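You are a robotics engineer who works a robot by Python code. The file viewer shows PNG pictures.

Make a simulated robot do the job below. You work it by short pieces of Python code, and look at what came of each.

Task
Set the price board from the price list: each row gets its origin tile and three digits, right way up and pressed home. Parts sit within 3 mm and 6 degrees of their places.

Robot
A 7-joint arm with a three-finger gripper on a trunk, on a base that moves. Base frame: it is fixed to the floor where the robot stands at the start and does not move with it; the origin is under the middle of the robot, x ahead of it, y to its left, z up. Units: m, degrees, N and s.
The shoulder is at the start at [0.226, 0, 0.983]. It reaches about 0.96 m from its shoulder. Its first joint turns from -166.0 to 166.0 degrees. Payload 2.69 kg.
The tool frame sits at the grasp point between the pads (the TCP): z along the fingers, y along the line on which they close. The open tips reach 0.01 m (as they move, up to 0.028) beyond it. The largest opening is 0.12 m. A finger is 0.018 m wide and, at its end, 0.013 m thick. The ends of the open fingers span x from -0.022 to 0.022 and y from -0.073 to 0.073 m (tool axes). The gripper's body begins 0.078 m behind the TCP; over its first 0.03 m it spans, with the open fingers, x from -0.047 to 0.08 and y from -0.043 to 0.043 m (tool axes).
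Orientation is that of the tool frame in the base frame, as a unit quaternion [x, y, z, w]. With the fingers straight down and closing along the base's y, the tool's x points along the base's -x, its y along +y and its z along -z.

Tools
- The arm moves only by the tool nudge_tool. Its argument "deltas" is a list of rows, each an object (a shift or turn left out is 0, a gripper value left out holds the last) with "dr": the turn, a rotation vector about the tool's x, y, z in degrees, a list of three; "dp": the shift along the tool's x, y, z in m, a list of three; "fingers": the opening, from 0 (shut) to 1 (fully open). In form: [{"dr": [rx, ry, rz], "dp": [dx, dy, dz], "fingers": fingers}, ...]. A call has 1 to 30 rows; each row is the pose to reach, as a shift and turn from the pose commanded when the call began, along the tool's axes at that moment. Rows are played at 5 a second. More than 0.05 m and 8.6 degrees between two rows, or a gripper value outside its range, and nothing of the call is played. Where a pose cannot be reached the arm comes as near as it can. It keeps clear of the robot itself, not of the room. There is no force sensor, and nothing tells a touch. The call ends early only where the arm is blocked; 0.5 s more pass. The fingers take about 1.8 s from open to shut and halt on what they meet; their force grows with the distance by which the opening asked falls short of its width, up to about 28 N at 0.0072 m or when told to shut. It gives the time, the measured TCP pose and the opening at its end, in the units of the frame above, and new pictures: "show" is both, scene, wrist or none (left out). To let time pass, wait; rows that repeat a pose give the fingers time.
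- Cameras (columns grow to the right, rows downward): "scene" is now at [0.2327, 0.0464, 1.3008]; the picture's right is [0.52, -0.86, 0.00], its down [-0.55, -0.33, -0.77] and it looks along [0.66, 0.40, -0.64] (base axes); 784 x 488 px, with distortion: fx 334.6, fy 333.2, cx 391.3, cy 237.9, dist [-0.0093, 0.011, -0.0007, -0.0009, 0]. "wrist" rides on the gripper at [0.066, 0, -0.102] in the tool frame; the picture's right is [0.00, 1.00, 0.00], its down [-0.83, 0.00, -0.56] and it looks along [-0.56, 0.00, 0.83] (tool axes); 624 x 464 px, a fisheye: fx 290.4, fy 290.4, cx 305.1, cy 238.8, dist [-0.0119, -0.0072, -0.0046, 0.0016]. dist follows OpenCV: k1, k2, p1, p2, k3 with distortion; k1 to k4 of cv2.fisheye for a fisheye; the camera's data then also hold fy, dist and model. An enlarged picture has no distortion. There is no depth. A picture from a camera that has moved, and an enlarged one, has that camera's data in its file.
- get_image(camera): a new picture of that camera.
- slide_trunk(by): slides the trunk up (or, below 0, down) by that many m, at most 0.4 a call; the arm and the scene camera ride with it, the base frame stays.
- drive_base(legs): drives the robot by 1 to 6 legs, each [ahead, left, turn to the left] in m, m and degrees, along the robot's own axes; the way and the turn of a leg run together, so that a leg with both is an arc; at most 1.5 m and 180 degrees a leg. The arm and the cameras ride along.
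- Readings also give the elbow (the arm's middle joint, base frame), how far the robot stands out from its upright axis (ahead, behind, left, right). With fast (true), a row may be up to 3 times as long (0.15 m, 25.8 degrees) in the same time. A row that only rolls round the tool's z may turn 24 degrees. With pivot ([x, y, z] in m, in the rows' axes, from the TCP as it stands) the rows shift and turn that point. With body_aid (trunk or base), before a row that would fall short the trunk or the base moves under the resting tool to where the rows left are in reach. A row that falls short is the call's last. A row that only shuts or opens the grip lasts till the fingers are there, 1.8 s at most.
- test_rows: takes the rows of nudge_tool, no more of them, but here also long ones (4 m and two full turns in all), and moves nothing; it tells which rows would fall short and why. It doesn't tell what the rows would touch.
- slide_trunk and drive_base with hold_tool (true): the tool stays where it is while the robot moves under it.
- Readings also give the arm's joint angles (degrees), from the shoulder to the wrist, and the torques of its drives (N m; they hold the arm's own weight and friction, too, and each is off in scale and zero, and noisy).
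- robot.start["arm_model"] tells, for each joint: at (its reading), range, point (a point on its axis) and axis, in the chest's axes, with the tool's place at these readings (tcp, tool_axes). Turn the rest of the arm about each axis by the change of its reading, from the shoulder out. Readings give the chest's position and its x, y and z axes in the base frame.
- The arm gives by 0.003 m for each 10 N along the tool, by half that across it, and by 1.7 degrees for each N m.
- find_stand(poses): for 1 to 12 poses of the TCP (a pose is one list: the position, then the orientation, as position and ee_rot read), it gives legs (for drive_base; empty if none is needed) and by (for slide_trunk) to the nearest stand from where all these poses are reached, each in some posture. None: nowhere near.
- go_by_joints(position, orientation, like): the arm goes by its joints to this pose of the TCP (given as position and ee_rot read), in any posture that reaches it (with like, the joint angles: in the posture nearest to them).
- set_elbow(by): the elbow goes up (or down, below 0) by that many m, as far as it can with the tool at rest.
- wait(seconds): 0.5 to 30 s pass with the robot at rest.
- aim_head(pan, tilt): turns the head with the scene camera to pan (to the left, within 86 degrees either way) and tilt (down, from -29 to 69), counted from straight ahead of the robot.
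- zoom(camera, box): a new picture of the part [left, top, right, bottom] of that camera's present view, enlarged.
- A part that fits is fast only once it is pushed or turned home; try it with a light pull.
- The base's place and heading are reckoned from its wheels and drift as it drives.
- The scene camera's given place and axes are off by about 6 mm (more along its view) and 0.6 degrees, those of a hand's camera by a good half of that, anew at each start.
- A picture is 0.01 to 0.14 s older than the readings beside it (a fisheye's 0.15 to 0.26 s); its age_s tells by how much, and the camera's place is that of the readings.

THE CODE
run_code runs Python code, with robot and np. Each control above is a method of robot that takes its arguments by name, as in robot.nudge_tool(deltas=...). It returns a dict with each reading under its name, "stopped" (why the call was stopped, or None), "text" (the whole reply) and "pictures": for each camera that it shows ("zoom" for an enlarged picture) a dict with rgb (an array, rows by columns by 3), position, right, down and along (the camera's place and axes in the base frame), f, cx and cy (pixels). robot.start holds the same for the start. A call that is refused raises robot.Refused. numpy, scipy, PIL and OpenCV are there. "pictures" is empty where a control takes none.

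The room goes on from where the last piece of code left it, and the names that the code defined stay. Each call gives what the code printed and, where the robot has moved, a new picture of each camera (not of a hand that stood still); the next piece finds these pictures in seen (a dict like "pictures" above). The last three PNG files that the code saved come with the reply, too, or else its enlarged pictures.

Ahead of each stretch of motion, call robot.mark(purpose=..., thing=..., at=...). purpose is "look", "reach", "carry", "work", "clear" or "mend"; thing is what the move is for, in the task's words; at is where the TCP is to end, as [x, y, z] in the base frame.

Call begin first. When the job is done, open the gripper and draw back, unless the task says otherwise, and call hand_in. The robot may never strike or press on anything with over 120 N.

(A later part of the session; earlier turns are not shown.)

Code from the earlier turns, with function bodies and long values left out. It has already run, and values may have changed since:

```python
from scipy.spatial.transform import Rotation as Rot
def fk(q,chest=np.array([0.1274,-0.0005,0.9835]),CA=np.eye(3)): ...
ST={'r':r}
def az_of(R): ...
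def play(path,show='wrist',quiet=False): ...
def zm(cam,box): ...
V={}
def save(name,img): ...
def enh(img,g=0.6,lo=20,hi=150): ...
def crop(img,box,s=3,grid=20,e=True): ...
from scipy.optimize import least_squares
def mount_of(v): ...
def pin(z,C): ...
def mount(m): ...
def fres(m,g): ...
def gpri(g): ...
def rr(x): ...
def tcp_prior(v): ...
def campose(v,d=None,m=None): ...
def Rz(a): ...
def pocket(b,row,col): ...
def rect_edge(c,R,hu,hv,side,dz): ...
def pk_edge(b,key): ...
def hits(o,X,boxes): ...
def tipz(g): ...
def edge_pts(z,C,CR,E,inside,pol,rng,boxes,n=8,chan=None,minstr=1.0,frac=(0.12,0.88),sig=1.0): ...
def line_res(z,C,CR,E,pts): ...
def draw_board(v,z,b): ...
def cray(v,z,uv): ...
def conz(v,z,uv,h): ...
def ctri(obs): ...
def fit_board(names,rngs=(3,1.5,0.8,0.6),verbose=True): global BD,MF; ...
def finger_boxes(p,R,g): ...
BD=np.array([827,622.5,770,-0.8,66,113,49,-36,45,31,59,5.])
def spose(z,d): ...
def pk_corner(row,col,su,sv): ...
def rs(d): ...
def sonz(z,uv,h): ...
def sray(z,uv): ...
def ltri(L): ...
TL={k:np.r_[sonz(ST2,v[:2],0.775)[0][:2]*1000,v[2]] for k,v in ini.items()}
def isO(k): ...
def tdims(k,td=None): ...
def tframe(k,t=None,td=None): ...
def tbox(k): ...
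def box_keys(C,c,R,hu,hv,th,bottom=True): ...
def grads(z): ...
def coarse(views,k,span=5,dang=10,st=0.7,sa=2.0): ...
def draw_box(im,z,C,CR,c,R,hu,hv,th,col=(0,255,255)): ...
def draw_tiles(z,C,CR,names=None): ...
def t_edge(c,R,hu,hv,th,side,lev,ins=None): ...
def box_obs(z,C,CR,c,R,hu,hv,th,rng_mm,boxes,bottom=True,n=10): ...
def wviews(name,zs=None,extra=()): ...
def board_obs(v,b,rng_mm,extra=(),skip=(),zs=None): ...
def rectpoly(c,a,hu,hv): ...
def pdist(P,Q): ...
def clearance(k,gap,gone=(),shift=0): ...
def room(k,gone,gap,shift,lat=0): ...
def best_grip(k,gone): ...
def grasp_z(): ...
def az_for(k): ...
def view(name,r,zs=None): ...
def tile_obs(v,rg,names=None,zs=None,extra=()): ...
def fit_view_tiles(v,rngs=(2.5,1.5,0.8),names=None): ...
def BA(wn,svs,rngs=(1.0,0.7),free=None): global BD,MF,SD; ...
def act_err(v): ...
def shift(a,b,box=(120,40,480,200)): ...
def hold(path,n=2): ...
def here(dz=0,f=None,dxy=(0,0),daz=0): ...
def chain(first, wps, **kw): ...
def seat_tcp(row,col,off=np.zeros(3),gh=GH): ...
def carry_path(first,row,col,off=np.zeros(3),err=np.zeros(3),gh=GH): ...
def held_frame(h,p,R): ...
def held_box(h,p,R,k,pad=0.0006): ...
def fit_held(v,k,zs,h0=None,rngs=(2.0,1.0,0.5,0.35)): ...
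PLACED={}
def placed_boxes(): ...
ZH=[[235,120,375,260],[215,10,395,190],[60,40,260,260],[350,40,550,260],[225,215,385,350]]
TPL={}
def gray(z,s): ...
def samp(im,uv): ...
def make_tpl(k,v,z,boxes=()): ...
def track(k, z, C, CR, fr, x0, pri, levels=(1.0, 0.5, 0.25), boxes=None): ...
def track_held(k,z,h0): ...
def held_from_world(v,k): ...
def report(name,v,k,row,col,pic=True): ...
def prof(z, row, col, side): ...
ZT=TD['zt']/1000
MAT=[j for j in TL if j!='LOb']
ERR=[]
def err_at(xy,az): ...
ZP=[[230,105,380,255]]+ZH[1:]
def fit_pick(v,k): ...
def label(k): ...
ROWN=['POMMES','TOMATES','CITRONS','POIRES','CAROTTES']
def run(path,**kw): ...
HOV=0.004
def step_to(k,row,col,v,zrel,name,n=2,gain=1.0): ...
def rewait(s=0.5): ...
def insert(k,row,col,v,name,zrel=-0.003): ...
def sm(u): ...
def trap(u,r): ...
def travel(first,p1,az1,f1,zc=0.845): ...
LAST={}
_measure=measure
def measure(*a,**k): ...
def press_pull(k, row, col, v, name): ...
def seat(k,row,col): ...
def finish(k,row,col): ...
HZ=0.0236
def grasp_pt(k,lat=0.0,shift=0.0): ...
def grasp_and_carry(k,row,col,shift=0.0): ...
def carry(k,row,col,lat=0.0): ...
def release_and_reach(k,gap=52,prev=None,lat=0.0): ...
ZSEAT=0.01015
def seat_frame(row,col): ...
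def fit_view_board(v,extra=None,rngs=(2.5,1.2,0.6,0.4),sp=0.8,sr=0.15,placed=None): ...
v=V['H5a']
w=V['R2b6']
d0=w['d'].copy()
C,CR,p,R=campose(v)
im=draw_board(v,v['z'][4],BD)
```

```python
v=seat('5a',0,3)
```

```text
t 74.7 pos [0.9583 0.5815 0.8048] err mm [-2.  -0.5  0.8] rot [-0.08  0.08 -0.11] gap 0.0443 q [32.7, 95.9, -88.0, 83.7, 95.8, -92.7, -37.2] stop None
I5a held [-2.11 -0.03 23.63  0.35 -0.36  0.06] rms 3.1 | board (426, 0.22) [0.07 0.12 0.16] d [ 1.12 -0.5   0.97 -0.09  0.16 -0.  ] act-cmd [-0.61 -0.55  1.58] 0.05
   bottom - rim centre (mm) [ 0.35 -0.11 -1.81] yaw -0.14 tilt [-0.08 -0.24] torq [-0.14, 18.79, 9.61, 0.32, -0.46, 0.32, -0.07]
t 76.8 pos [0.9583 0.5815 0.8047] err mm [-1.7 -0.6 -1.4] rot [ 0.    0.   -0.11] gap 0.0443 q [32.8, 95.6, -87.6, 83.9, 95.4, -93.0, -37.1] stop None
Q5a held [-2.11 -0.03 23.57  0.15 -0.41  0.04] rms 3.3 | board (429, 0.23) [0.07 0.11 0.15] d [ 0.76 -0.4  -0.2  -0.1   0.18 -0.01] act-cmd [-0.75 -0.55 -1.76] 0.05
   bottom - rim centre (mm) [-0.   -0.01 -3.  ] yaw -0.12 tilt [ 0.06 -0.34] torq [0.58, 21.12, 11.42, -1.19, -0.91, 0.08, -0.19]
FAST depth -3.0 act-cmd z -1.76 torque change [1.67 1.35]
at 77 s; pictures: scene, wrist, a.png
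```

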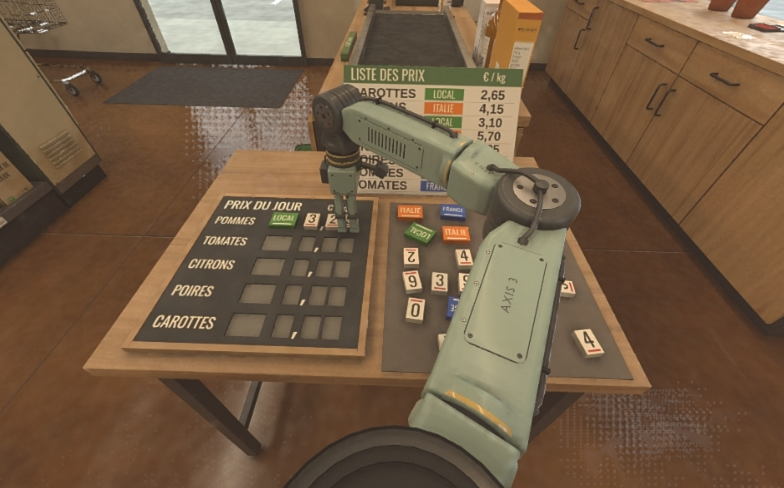

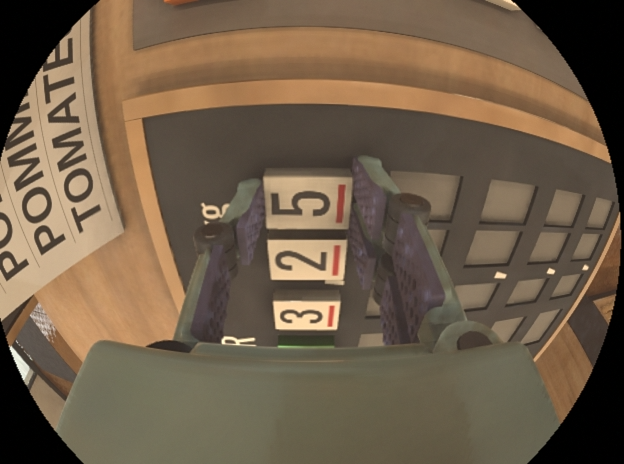

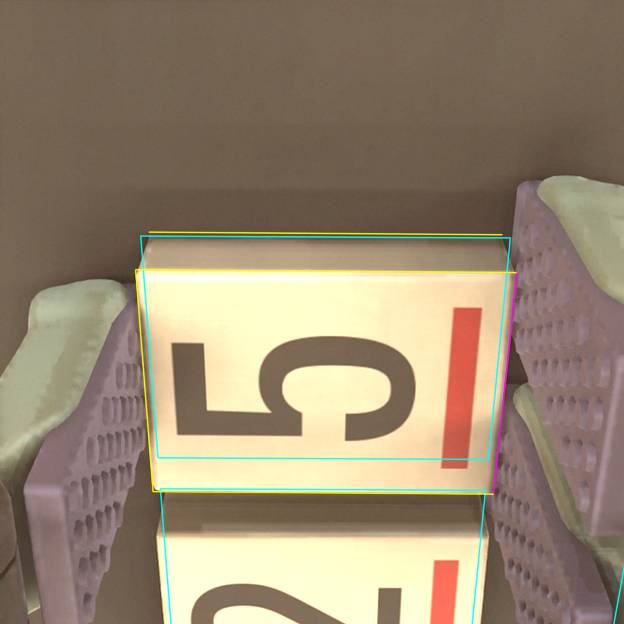

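```python
v=release_and_reach('FRa',prev='5a')
```

```text
t 80.4 pos [1.0075 0.3414 0.8088] err mm [-2.7 -1.7 -0.9] rot [-0.01 -0.16  0.03] gap 0.0522 q [46.9, 94.8, -87.5, 66.9, 93.5, -94.1, -61.8] stop None
FRa [1010.11  341.91   -7.31] moved [ 0.03  0.06 -0.11] pts 148 mad 0.27 tiles 4 d [ 0.38 -0.68  1.54 -0.08  0.12  0.01] act-cmd [-2.07 -1.79  0.21] 0.17
in tool frame [-0.9  -1.84 36.28 -0.02 -0.04 -0.09] room [50.   4.1 15.   4.1]
at 80 s; pictures: scene, wrist, a.png
```

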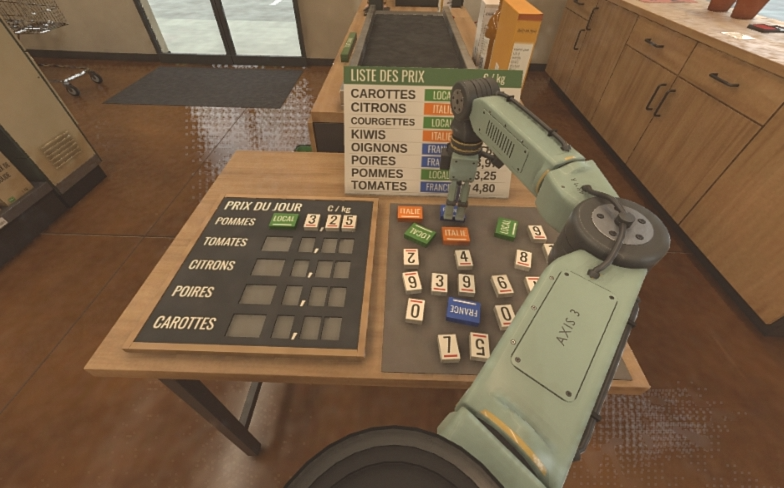

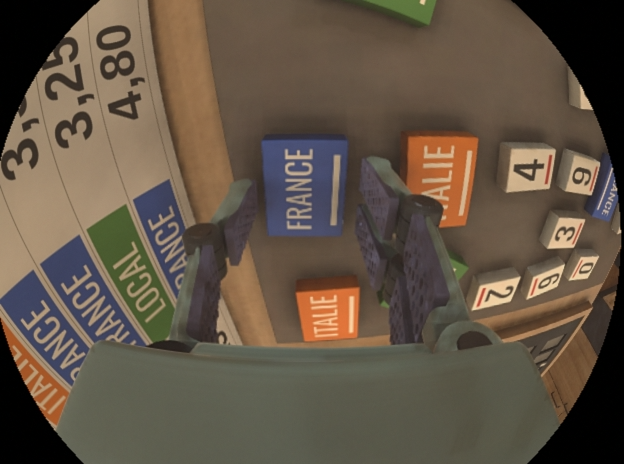

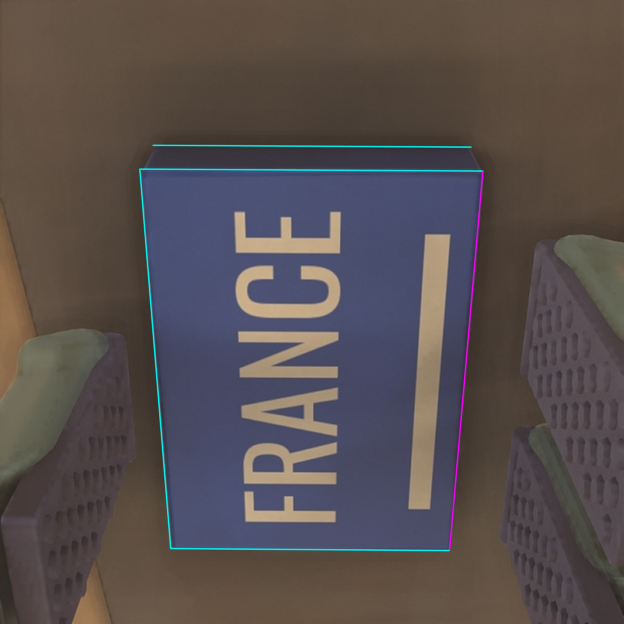

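```python
v=grasp_and_carry('FRa',1,0)
```

```text
t 82.3 pos [1.0124 0.3427 0.7969] err mm [ 0.2 -1.  -0.1] rot [-0.01 -0.16 -0.07] gap 0.0442 q [46.4, 93.7, -87.9, 66.3, 92.6, -93.3, -62.1] stop None
t 86.2 pos [0.8968 0.7318 0.811 ] err mm [ 0.8 -1.9  0.1] rot [-0.16  0.    0.1 ] gap 0.0442 q [18.2, 97.7, -88.5, 87.2, 97.7, -92.1, -19.3] stop None
HFRa held [ 0.18 -0.13 23.03 -0.01 -0.21 -0.14] rms 3.6 | board (695, 0.34) [0.06 0.07 0.11] d [ 0.29 -1.07 -1.57 -0.07  0.14  0.03] act-cmd [ 0.44 -2.75 -1.57] 0.22
   bottom - rim centre (mm) [ 0.42 -2.    2.53] yaw 0.1 tilt [0.25 0.07] torq [-0.78, 19.0, 10.08, -0.16, 0.05, 0.01, -0.13]
at 86 s; pictures: scene, wrist, a.png
```

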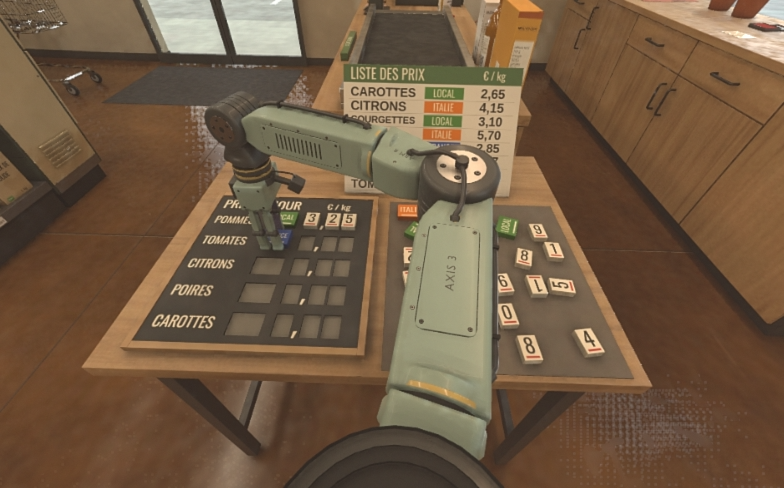

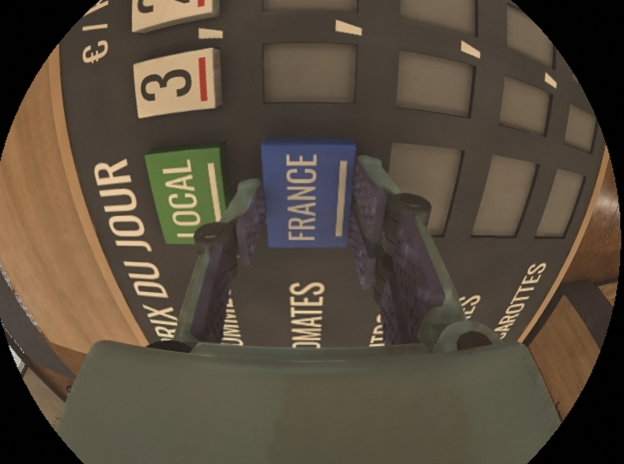

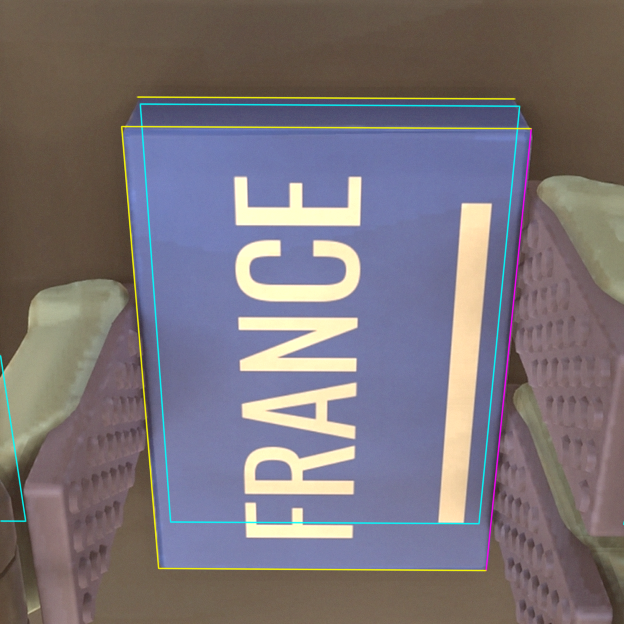

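```python
v=measure('HFRa',rewait(0.5),'FRa',1,0,v['h'])
ERR[-1]=(v['cmd'][0][:2],ST['az'],*act_err(v))
```

```text
t 86.7 err mm [ 0.8 -1.8  0.3] [18.2, 97.8, -88.5, 87.2, 97.7, -92.1, -19.3] [0.2868, 0.4844, 0.9806]
HFRa held [ 0.18 -0.13 23.03  0.01 -0.2  -0.14] rms 4.0 | board (688, 0.34) [0.06 0.07 0.11] d [ 0.39 -0.82 -1.08 -0.06  0.14  0.01] act-cmd [ 0.55 -2.4  -0.94] 0.2
   bottom - rim centre (mm) [ 0.53 -1.65  3.17] yaw 0.08 tilt [0.23 0.07] torq [-0.42, 18.72, 10.03, 0.08, -0.03, 0.09, -0.12]
at 87 s; pictures: scene, wrist, a.png
```

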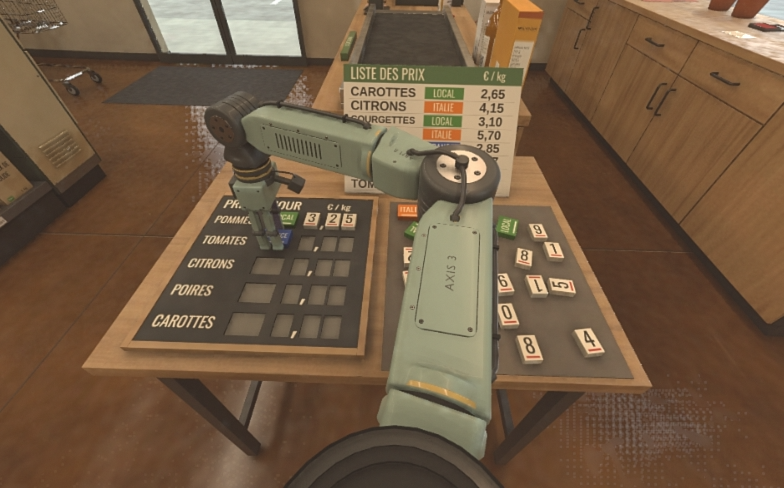

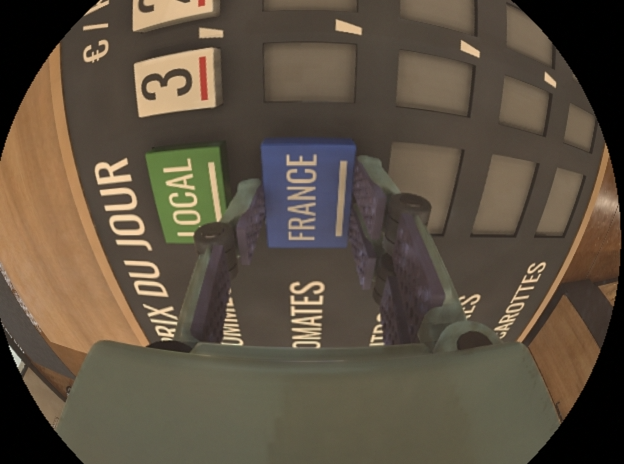

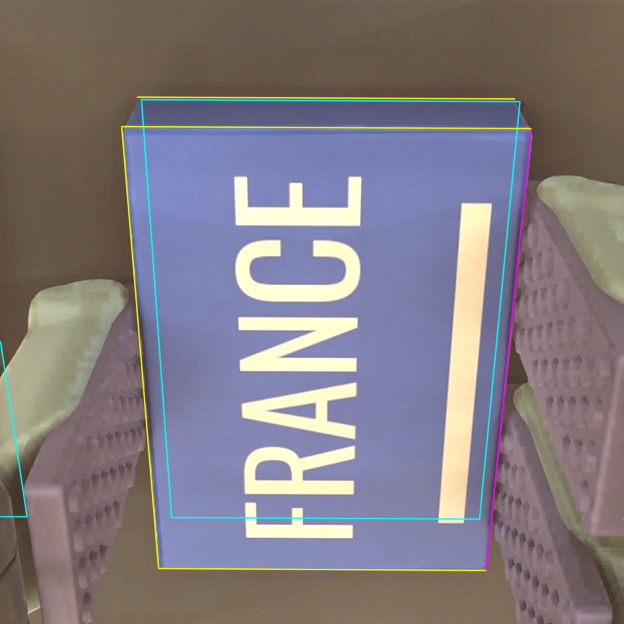

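```python
def carry(k,row,col,lat=0.0):
    c,a,_,_=pocket(BD,row,col);az=270+a;e,ea=err_at(c,az)
    p1=c+[0,-lat/1000,HZ+0.0129+HOV]
    robot.mark(purpose='carry',thing='%s to the %s row'%(label(k),ROWN[row]),at=(p1-[0,0,HOV+0.003]).tolist())
    path=travel([here()],p1-e,az-ea,0,zc=0.85)[1:]
    if len(path)<=27: r=run(hold(path,3))
    else: run(path,show=None);r=rewait(0.6)
    v=measure('H'+k,r,k,row,col,[-lat,0,HZ*1000,0,0,0],rngs=(3.5,2.0,1.0,0.6,0.4))
    ERR.append((v['cmd'][0][:2],ST['az'],*act_err(v)))
    return v
v=seat('FRa',1,0)
```

```text
t 87.8 pos [0.895  0.735  0.8085] err mm [-0.5 -0.3  3.8] rot [ 0.    0.   -0.06] gap 0.0442 q [18.0, 97.4, -88.6, 87.4, 97.3, -91.8, -18.8] stop None
IFRa held [ 0.18 -0.13 23.03 -0.05 -0.21 -0.13] rms 3.6 | board (738, 0.37) [0.06 0.06 0.1 ] d [-0.07 -0.36 -0.33 -0.27  0.18  0.15] act-cmd [-0.99 -0.81  2.93] 0.29
   bottom - rim centre (mm) [-1.54  1.58  0.87] yaw 0.08 tilt [0.26 0.07] torq [-0.74, 16.5, 8.77, 0.74, 0.23, 0.22, -0.17]
Traceback (most recent call last):
  File "code67", line 12, in <module>
    v=seat('FRa',1,0)
  File "code60", line 19, in seat
    if v['off'][2]>-0.0011 or np.abs(v['off'][:2]).max()>0.001: raise RuntimeError('not entered')
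                                                                ^^^^^^^^^^^^^^^^^^^^^^^^^^^^^^^^^
RuntimeError: not entered
at 88 s; pictures: scene, wrist, a.png
```

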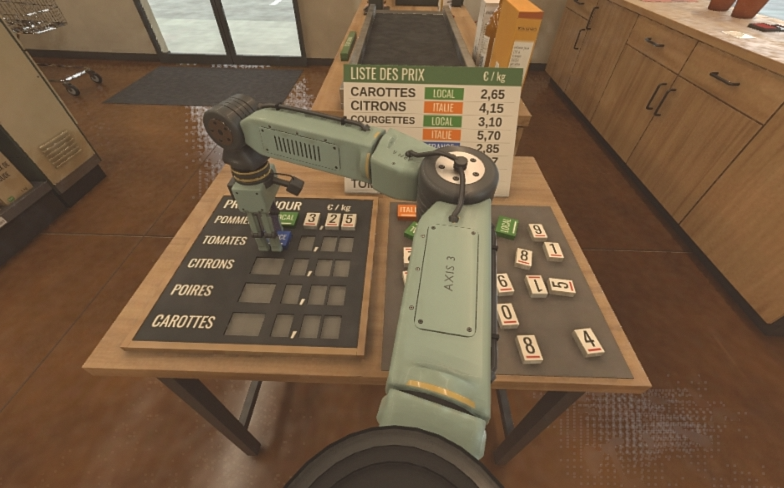

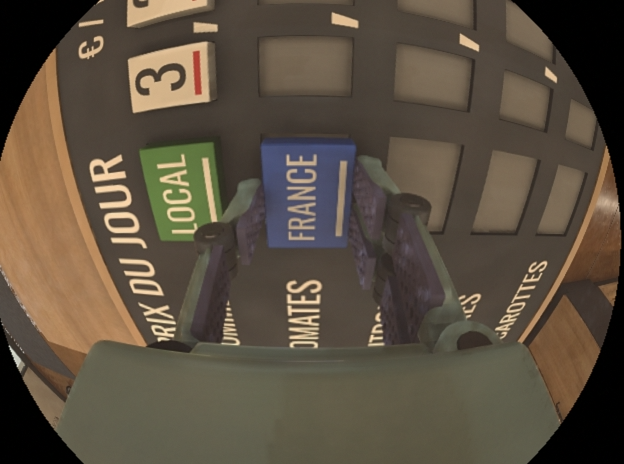

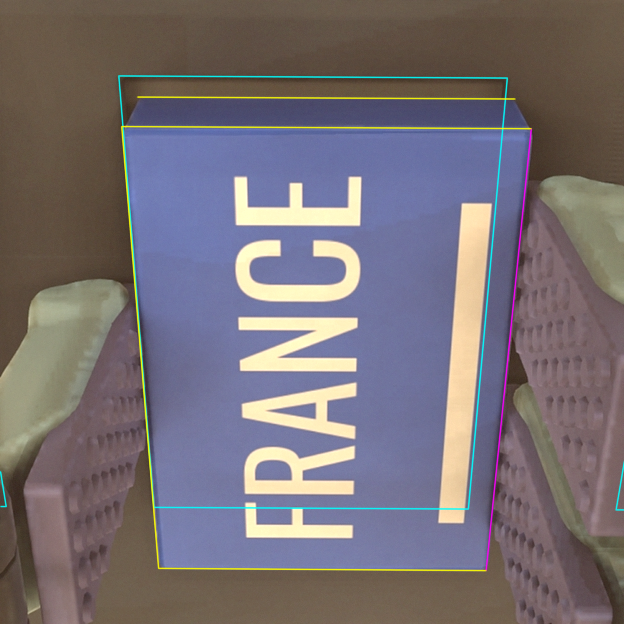

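```python
v=LAST['v'];e=act_err(v)[0]
def small_err(xy):
    S=[(V[n]['cmd'][0][:2],act_err(V[n])[0][:2]) for n in SMALL]
    w=np.array([1/(0.1**2+np.sum((p-xy[:2])**2))**2 for p,_ in S]);return (w[:,None]*np.array([e for _,e in S])).sum(0)/w.sum()
SMALL=['P00d','P00e','P00h','H3b3','I3b','Q2b','R2b3','R2b4','I5a','IFRa']
print(small_err(ST['p'])*1000)
pe=0.5*small_err(ST['p'])+0.5*e[:2]
dxy=-v['off'][:2]+e[:2]-pe
up=e[2]+0.0015
robot.mark(purpose='mend',thing='FRANCE origin tile, resting on the rim of its pocket',at=(ST['p']+[dxy[0],dxy[1],up]).tolist())
r=play(hold([here(up),here(up,dxy=dxy)]))
v=measure('HFRa2',r,'FRa',1,0,v['h'])
```

```text
[-0.5428 -1.005 ]
t 88.7 pos [0.8955 0.7331 0.8099] err mm [-1.3 -0.8  0.8] rot [-0.24  0.08  0.11] gap 0.0442 q [18.0, 97.6, -88.3, 87.1, 97.6, -92.2, -19.1] stop None
HFRa2 held [ 0.18 -0.13 23.03  0.03 -0.21 -0.14] rms 3.8 | board (686, 0.33) [0.06 0.07 0.1 ] d [ 0.09 -0.6  -0.45 -0.07  0.17  0.04] act-cmd [-1.08 -0.73  0.58] 0.3
   bottom - rim centre (mm) [-0.32  0.18  2.94] yaw 0.09 tilt [0.23 0.07] torq [-0.35, 18.66, 9.86, 0.23, -0.06, 0.12, -0.12]
at 89 s; pictures: scene, wrist, a.png
```

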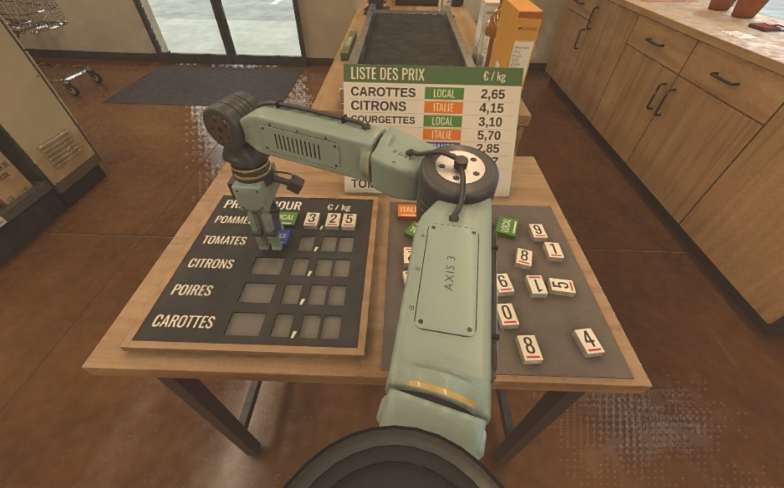

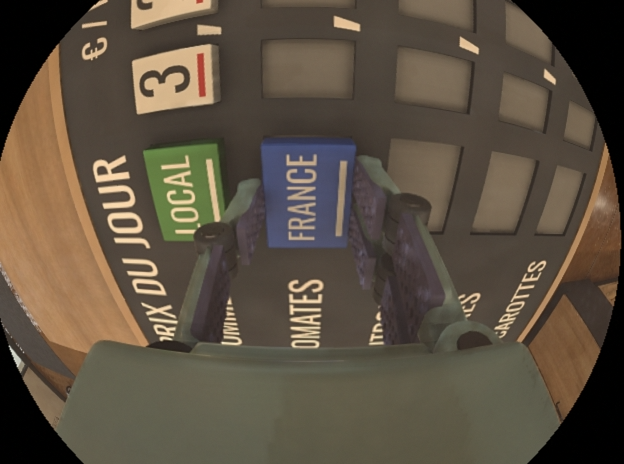

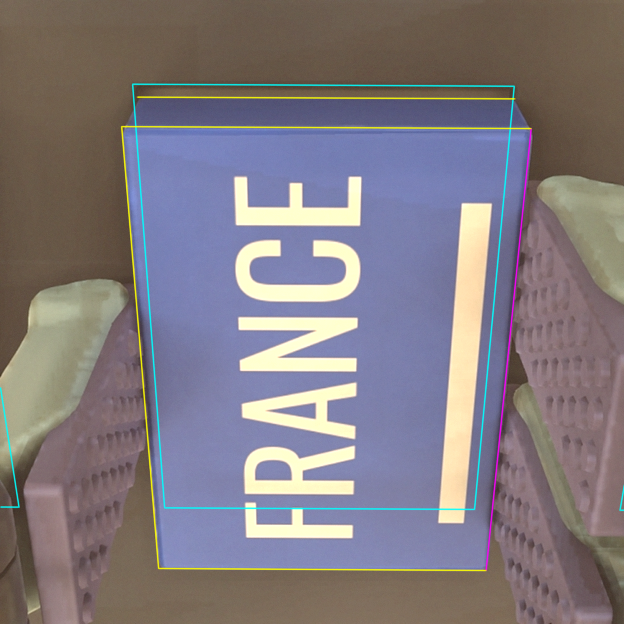

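```python
SMALL.append('HFRa2')
TPL['FRa']['L']=TPL['FRa']['L']*(1+0.55/135)
v=LAST['v'];v['h'],v['hq']=track_held('FRa',v['z'][0],v['h']);report('HFRa2',v,'FRa',1,0)
V['HFRa']=v
v=seat('FRa',1,0)
```

```text
HFRa2 held [-0.07 -0.12 23.56  0.04 -0.21 -0.14] rms 3.8 | board (686, 0.33) [0.06 0.07 0.1 ] d [ 0.09 -0.6  -0.45 -0.07  0.17  0.04] act-cmd [-1.08 -0.73  0.58] 0.3
   bottom - rim centre (mm) [-0.32  0.44  2.41] yaw 0.09 tilt [0.22 0.07] torq [-0.35, 18.66, 9.86, 0.23, -0.06, 0.12, -0.12]
t 89.8 pos [0.8965 0.7316 0.8051] err mm [-0.6 -1.8  1.4] rot [-0.24  0.25  0.2 ] gap 0.0442 q [18.0, 97.1, -88.6, 87.1, 97.1, -92.0, -19.2] stop None
IFRa held [-0.08 -0.12 23.57 -0.01 -0.23 -0.13] rms 3.6 | board (687, 0.32) [0.05 0.06 0.1 ] d [ 0.37 -0.21  0.86 -0.03 -0.04  0.17] act-cmd [-0.74 -0.66  2.54] 0.43
   bottom - rim centre (mm) [ 0.35  0.1  -1.05] yaw 0.13 tilt [0.21 0.02] torq [-0.15, 18.21, 9.57, -0.37, -0.26, 0.07, -0.19]
Traceback (most recent call last):
  File "code69", line 6, in <module>
    v=seat('FRa',1,0)
  File "code60", line 19, in seat
    if v['off'][2]>-0.0011 or np.abs(v['off'][:2]).max()>0.001: raise RuntimeError('not entered')
                                                                ^^^^^^^^^^^^^^^^^^^^^^^^^^^^^^^^^
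RuntimeError: not entered
at 90 s; pictures: scene, wrist, a.png
```

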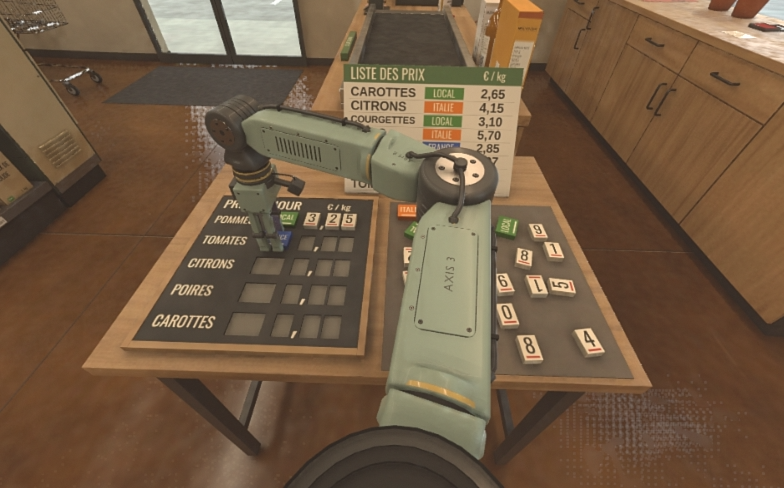

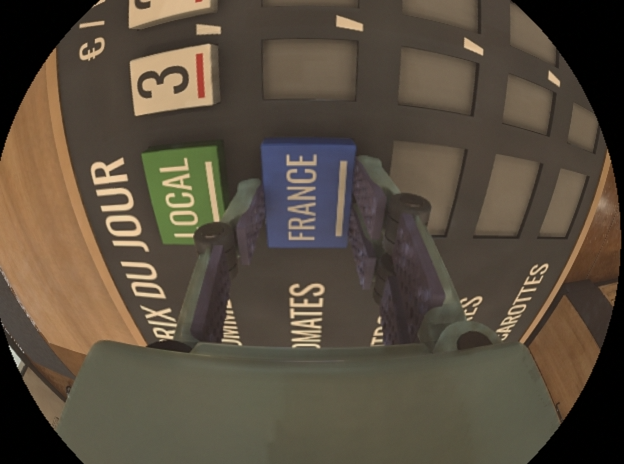

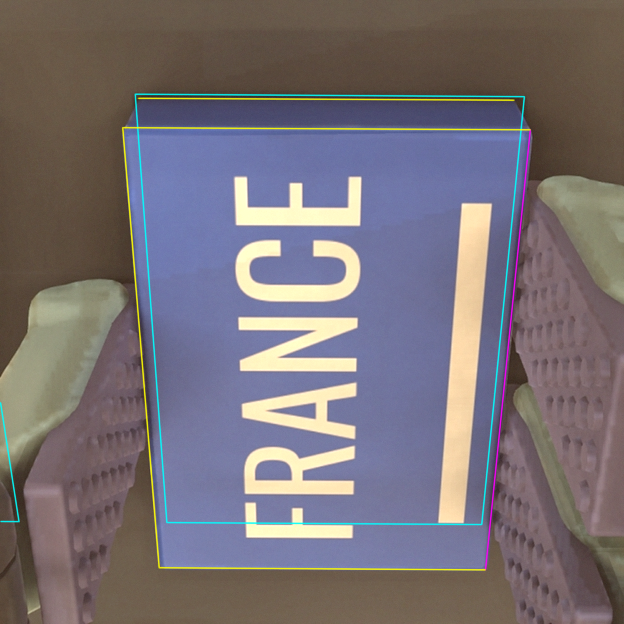

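```python
v=finish('FRa',1,0)
```

```text
t 91.9 pos [0.8953 0.7333 0.8042] err mm [-1.6 -0.1 -1.8] rot [-0.08  0.08  0.2 ] gap 0.0442 q [18.2, 96.4, -88.7, 87.6, 96.4, -91.6, -18.8] stop None
QFRa held [-0.08 -0.1  23.6  -0.03 -0.34 -0.15] rms 4.2 | board (670, 0.36) [0.05 0.06 0.1 ] d [ 1.04 -0.82 -0.47 -0.01  0.12  0.04] act-cmd [-0.82 -0.3  -2.35] 0.33
   bottom - rim centre (mm) [ 0.04  0.53 -3.68] yaw 0.05 tilt [ 0.24 -0.26] torq [0.5, 20.44, 11.41, 0.23, -0.23, 0.0, -0.13]
FAST depth -3.68 act-cmd z -2.35 torque change [1.78 1.55]
at 92 s; pictures: scene, wrist, a.png
```

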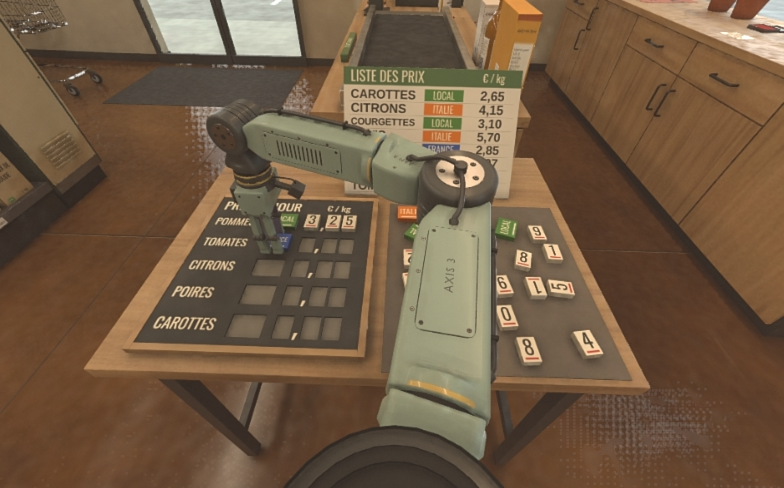

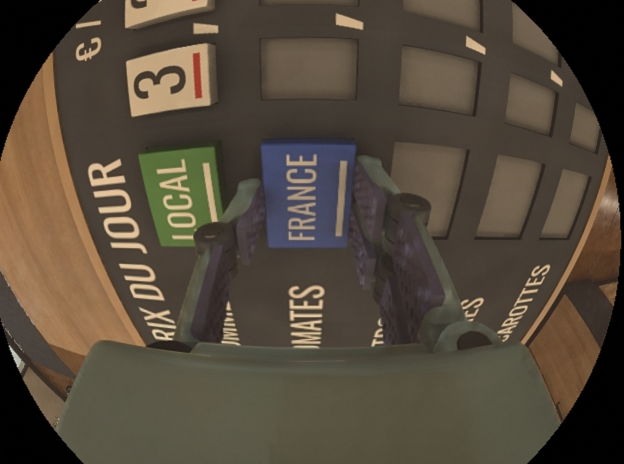

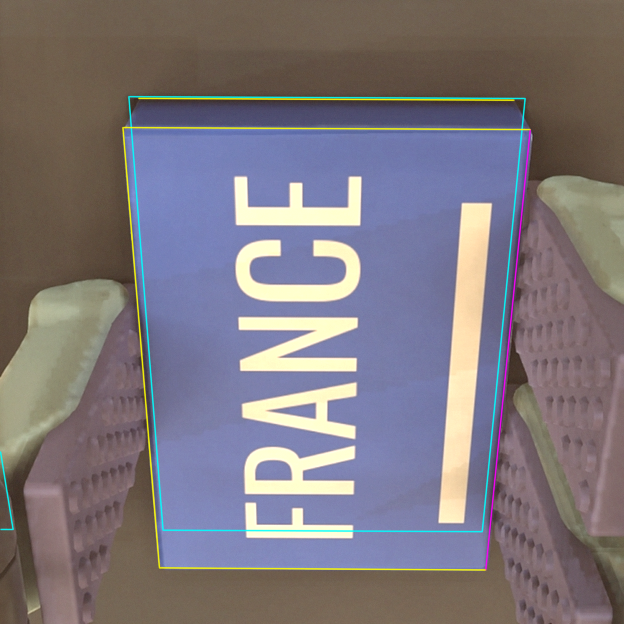

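```python
HOV=0.0075
def bias(k): return np.array([0,0.0003]) if isO(k) else np.zeros(2)
def insert(k,row,col,v,name,zrel=-0.003):
    o=v['off'];dxy=-(o[:2]-bias(k));daz=-v['yaw']*0.7;dz=zrel-o[2];up=max(o[2]-0.0022,0)
    path=[here(-up,dxy=dxy,daz=daz),here((dz-up)/2,dxy=dxy,daz=daz),here(dz,dxy=dxy,daz=daz)]
    r=play(hold(path,2))
    return measure(name,r,k,row,col,v['h'])
def lower(k,row,col,name,w=0.75,z=0.003):
    v=LAST['v'];e=act_err(v)[0];pe=w*small_err(ST['p'])+(1-w)*e[:2];o=v['off']
    dxy=-(o[:2]-bias(k))+e[:2]-pe;dz=z-o[2]+w*(e[2]-0.0005);daz=-v['yaw']*0.7
    r=play(hold([here(dz*0.5,dxy=dxy*0.85,daz=daz),here(dz,dxy=dxy,daz=daz)],2))
    v=measure(name,r,k,row,col,v['h']);SMALL.append(name);return v
def seat(k,row,col):
    v=LAST['v'];assert v['k']==k
    if not 21.9<v['h'][2]<26.5: raise RuntimeError('grip height')
    v=lower(k,row,col,'L'+k)
    if np.abs(v['off'][:2]-bias(k)).max()>0.0016: raise RuntimeError('far off')
    v=insert(k,row,col,v,'I'+k)
    if v['off'][2]>-0.0006 or np.abs(v['off'][:2]-bias(k)).max()>0.0008: raise RuntimeError('not entered')
    return finish(k,row,col)
v=release_and_reach('4a',gap=51,prev='FRa')
```

```text
t 96.6 pos [0.8617 0.3387 0.8106] err mm [0.3 0.  0.4] rot [-0.16  0.16 -0.14] gap 0.0508 q [69.3, 93.6, -83.4, 103.8, 95.0, -95.7, -56.3] stop None
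4a [861.01 336.88   1.97] moved [-0.03  0.05 -0.01] pts 164 mad 0.18 tiles 11 d [-0.17 -0.49  0.15 -0.14  0.12  0.01] act-cmd [-0.19 -0.67  0.28] -0.04
in tool frame [ 0.93  0.12 36.85  0.25 -0.29 -0.41] room [10.1  3.4  3.8  3.4]
at 97 s; pictures: scene, wrist, a.png
```

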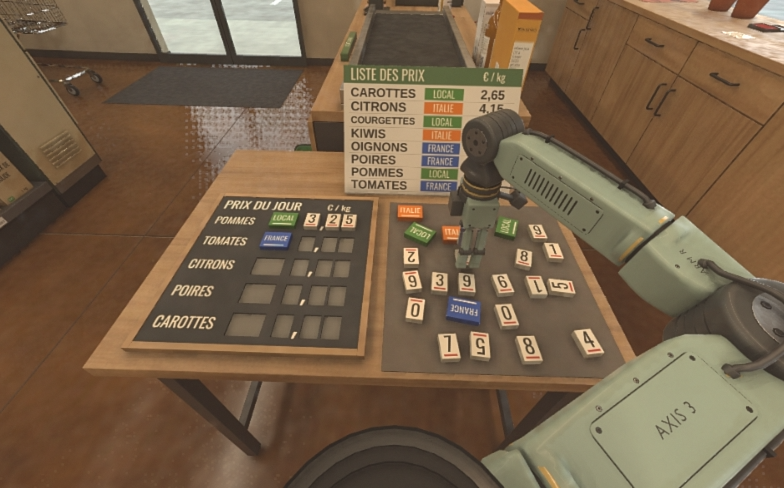

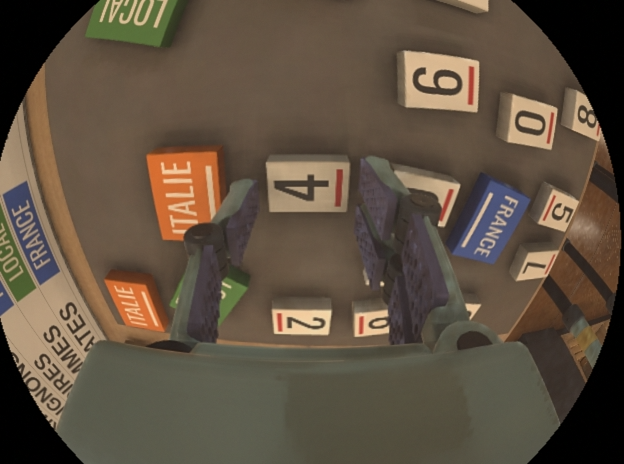

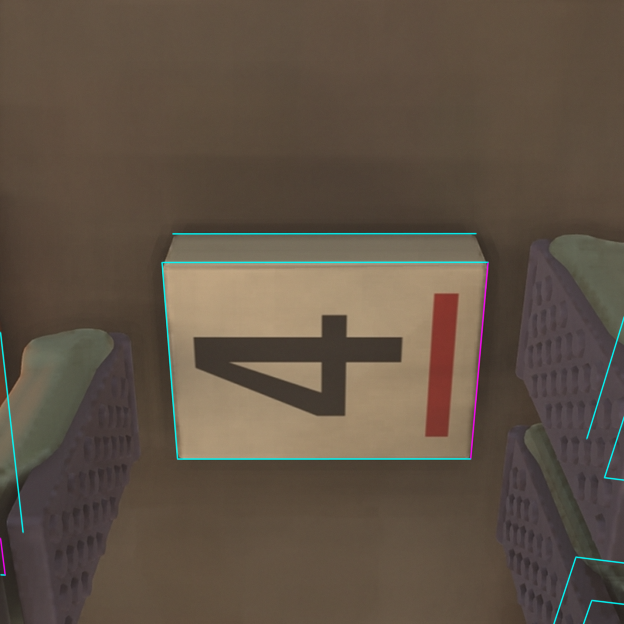

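```python
def grasp_and_carry(k,row,col,shift=0.0,w=0.5):
    lat=3.0 if col==3 else 0.0
    v=V['K'+k];_,_,p,R=campose(v);g=grasp_pt(k,lat,shift);e=act_err(v)[0]
    d=g-p+w*(e-np.array([-0.0005,-0.0006,0.0002]));daz=(az_for(k)-az_of(R)+180)%360-180
    robot.mark(purpose='reach',thing=label(k),at=g.tolist())
    path=[here(d[2]*0.25,dxy=d[:2],daz=daz),here(d[2]*0.75,dxy=d[:2],daz=daz),here(d[2],dxy=d[:2],daz=daz),here(d[2],f=0,dxy=d[:2],daz=daz)]
    r=play(path,show=None)
    if not 0.0425<r['finger_gap']<0.0452: raise RuntimeError('grip')
    MAT.remove(k)
    return carry(k,row,col,lat)
grasp_and_carry('4a',1,1);v=seat('4a',1,1)
```

```text
t 98.5 pos [0.8619 0.3372 0.7974] err mm [ 0.5 -0.3  0.4] rot [-0.08  0.08 -0.06] gap 0.0442 q [69.5, 93.0, -85.0, 104.0, 94.1, -94.3, -56.8] stop None
t 102.0 pos [0.8957 0.6706 0.8145] err mm [ 0.9  0.6 -0.1] rot [ 0.16 -0.16  0.15] gap 0.0442 q [27.3, 97.2, -87.0, 93.5, 97.3, -92.5, -22.0] stop None
H4a held [ 0.42 -0.02 23.06  0.17 -0.46  0.17] rms 2.4 | board (923, 0.24) [0.04 0.05 0.08] d [ 0.76 -0.57 -0.14 -0.21  0.18  0.  ] act-cmd [ 1.04  0.1  -0.57] 0.25
   bottom - rim centre (mm) [1.07 0.9  7.23] yaw -0.15 tilt [-0.12 -0.37] torq [-0.4, 17.8, 10.25, 0.23, 0.04, 0.1, -0.11]
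t 103.0 pos [0.8948 0.669  0.8099] err mm [-0.1 -0.8  0.3] rot [ 0.16 -0.16  0.04] gap 0.0442 q [27.6, 97.0, -87.9, 94.0, 97.1, -91.5, -21.9] stop None
L4a held [ 0.43 -0.02 23.04  0.22 -0.46  0.19] rms 2.4 | board (877, 0.23) [0.04 0.04 0.08] d [ 0.32 -0.72  0.46 -0.18  0.18 -0.01] act-cmd [ 0.1  -0.8   0.01] 0.15
   bottom - rim centre (mm) [ 0.19 -0.22  2.79] yaw -0.16 tilt [-0.18 -0.35] torq [-0.12, 17.36, 10.44, 0.15, 0.07, 0.02, -0.15]
t 104.1 pos [0.8956 0.6685 0.8056] err mm [ 0.9 -1.5  1.8] rot [-0.08  0.08 -0.07] gap 0.0442 q [27.5, 96.6, -88.3, 93.9, 96.7, -91.4, -21.9] stop None
I4a held [ 0.44 -0.02 23.03  0.23 -0.42  0.21] rms 2.8 | board (840, 0.23) [0.04 0.04 0.07] d [ 0.3  -0.45 -1.03 -0.07  0.1   0.04] act-cmd [ 0.19 -0.81  0.38] 0.04
   bottom - rim centre (mm) [ 0.   -0.07 -2.61] yaw -0.17 tilt [-0.05 -0.24] torq [0.48, 16.25, 9.2, 0.62, -0.09, 0.12, -0.08]
t 106.2 pos [0.8954 0.6685 0.8055] err mm [ 0.7 -1.5  0. ] rot [ 0.08 -0.08 -0.07] gap 0.0442 q [27.7, 96.3, -87.9, 94.3, 96.3, -91.5, -21.7] stop None
Q4a held [ 0.41 -0.05 22.97  0.01 -0.31  0.23] rms 2.7 | board (842, 0.25) [0.04 0.04 0.07] d [ 0.19 -0.21 -1.07 -0.18  0.08 -0.04] act-cmd [ 0.03 -0.77 -1.65] 0.03
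   bottom - rim centre (mm) [-0.02  0.05 -2.9 ] yaw -0.21 tilt [-0.07 -0.18] torq [0.79, 17.16, 10.11, 1.46, 0.8, -1.05, -0.15]
NOT FAST depth -2.9 act-cmd z -1.65 torque change [-0.64 -0.14]
Traceback (most recent call last):
  File "code72", line 12, in <module>
    grasp_and_carry('4a',1,1);v=seat('4a',1,1)
                                ~~~~^^^^^^^^^^
  File "code71", line 21, in seat
    return finish(k,row,col)
  File "code60", line 27, in finish
    if not ok: raise RuntimeError('not fast')
               ^^^^^^^^^^^^^^^^^^^^^^^^^^^^^^
RuntimeError: not fast
at 106 s; pictures: scene, wrist, a.png
```

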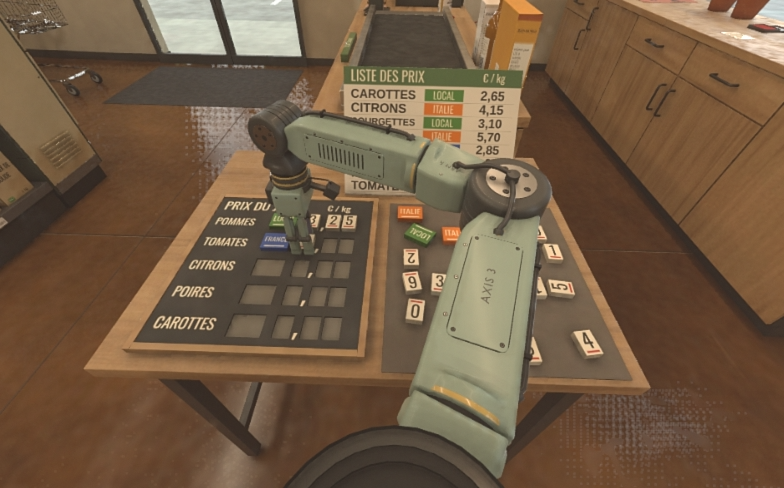

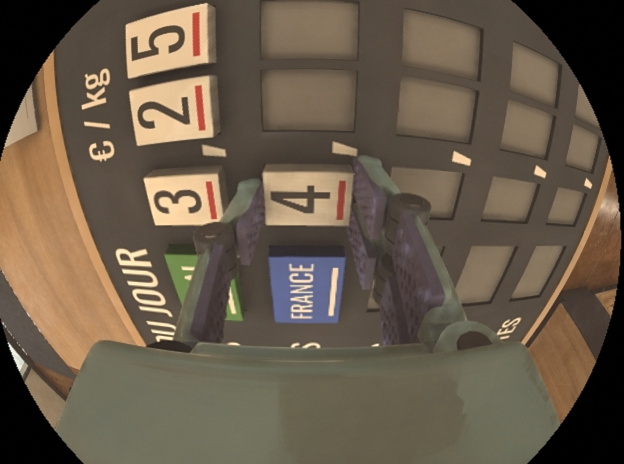

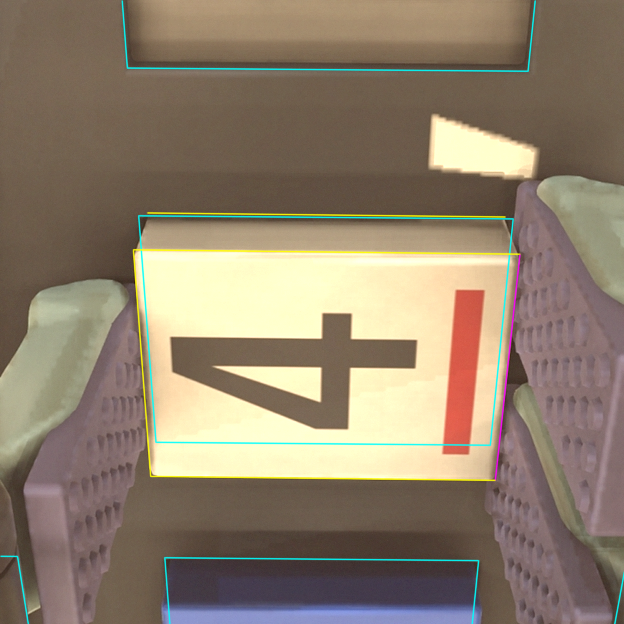

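```python
def pull_force(k,v):
    free=np.mean([V[n+k]['r']['joint torques'] for n in 'HL' if n+k in V],axis=0)
    tq=np.array(v['r']['joint torques'])-free;r=v['r']
    q=np.array(r['joint angles']);J=[]
    for i in range(7):
        dq=q.copy();dq[i]+=0.1;p1,R1,_=fk(dq);p0,R0,_=fk(q)
        J.append(np.r_[(p1-p0),Rot.from_matrix(R1@R0.T).as_rotvec()]/np.radians(0.1))
    J=np.array(J);sig=np.array([0.35,0.3,0.25,0.3,0.12,0.12,0.05]);pr=np.array([8,8,8,0.15,0.15,0.08])
    A=np.vstack([J/sig[:,None],np.diag(1/pr)]);w=np.linalg.lstsq(A,np.r_[tq/sig,np.zeros(6)],rcond=None)[0]
    return w[:3]
for k_,n_ in [('5a','Q5a'),('FRa','QFRa'),('4a','Q4a'),('4a','I4a'),('3b','Q3b'),('2b','Q2b'),('2b','R2b5'),('2b','R2b6')]: print(n_,pull_force(k_,V[n_]).round(1))
def more_pull(k,row,col,dz=0.0013):
    r=play(hold([here(dz)],1));v=measure('Q'+k,r,k,row,col,LAST['v']['h'],rngs=(1.5,0.8,0.4));print('force',pull_force(k,v).round(1));return v
v=more_pull('4a',1,1)
```

```text
Q5a [ 3.9 -1.5  3. ]
QFRa [ 0.1 -1.1  4.2]
Q4a [-5.  -3.3  1.2]
I4a [ 0.  -0.5 -3.3]
Q3b [ 0.2 -0.   1.9]
Q2b [-0.6 -1.   0.5]
R2b5 [ -0.1  -1.9 -18.9]
R2b6 [-0.5 -0.6  4.9]
t 106.7 pos [0.8955 0.6685 0.8055] err mm [ 0.8 -1.5 -1.3] rot [ 0.08 -0.08 -0.07] gap 0.0442 q [27.7, 96.3, -87.9, 94.3, 96.3, -91.5, -21.7] stop None
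Q4a held [ 0.43 -0.06 22.92 -0.   -0.3   0.24] rms 2.9 | board (844, 0.25) [0.03 0.04 0.07] d [ 0.13 -0.26 -1.07 -0.13  0.07 -0.02] act-cmd [ 0.04 -0.81 -2.95] 0.06
   bottom - rim centre (mm) [-0.02  0.02 -2.84] yaw -0.19 tilt [-0.04 -0.23] torq [1.04, 17.88, 10.47, 1.26, 0.6, -1.0, -0.1]
force [-4.4 -3.5  2.4]
at 107 s; pictures: scene, wrist, a.png
```

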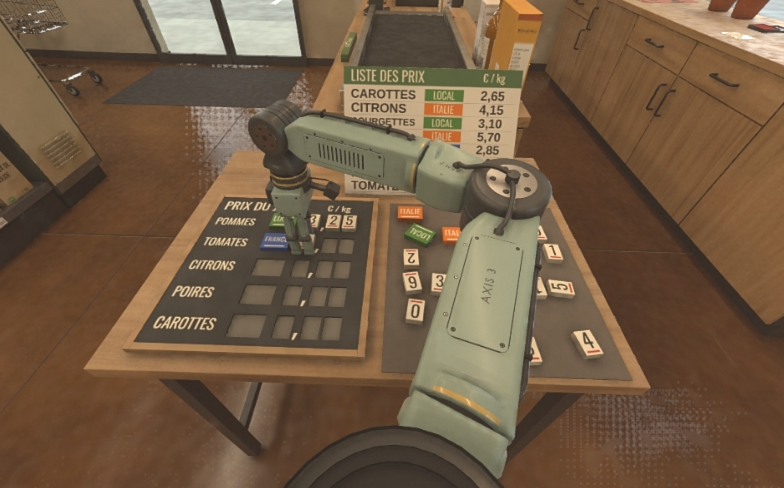

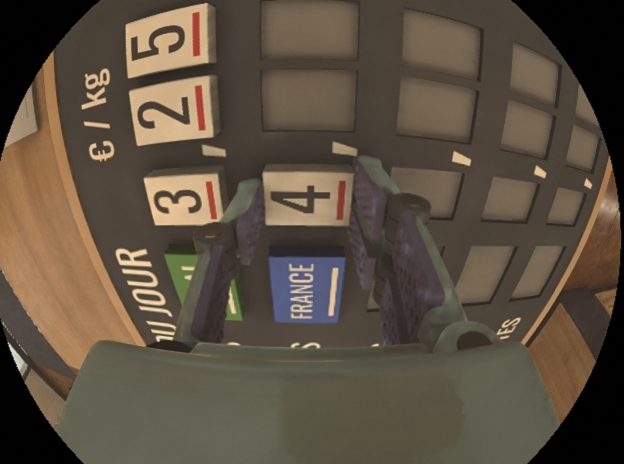

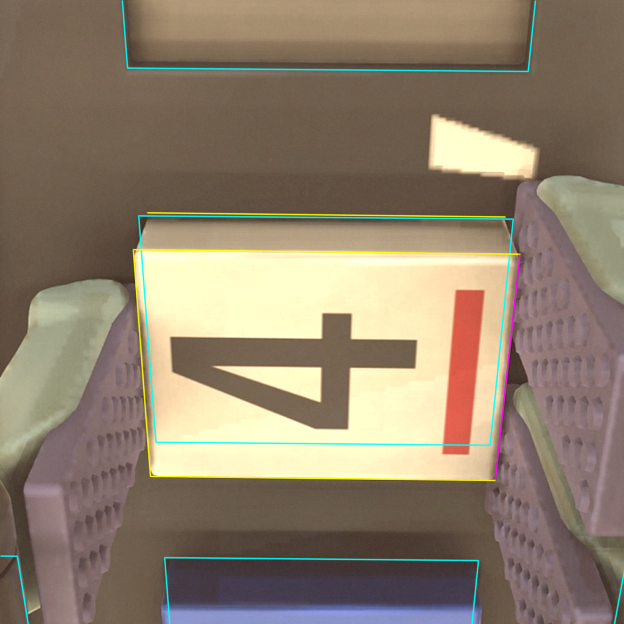

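```python
PLACED[(1,1)]='4a'
def finish(k,row,col):
    v=press_pull(k,row,col,LAST['v'],'Q'+k);F=pull_force(k,v)
    if v['off'][2]<-0.0023 and F[2]<1.6: v=more_pull(k,row,col);F=pull_force(k,v)
    ok=v['off'][2]<-0.0023 and F[2]>=1.6
    print('FAST' if ok else 'NOT SURE','depth',round(v['off'][2]*1000,2),'force',F.round(1))
    if not ok: raise RuntimeError('not fast')
    PLACED[(row,col)]=k
    return v
v=release_and_reach('8a',prev='4a')
```

```text
t 111.4 pos [0.8626 0.2127 0.8123] err mm [ 0.3 -0.7  2.7] rot [0.09 0.07 0.26] gap 0.0518 q [76.2, 93.6, -84.4, 92.1, 93.9, -95.5, -54.8] stop None
8a [862.22 212.5  -18.64] moved [ 0.06 -0.05 -0.06] pts 160 mad 0.23 tiles 7 d [-0.08 -0.86 -1.08 -0.    0.07  0.05] act-cmd [ 0.03 -0.84  1.07] 0.39
in tool frame [ 0.05  0.07 37.02  0.11 -0.01  0.22] room [21.9  3.9  4.8  3.9]
at 111 s; pictures: scene, wrist, a.png
```

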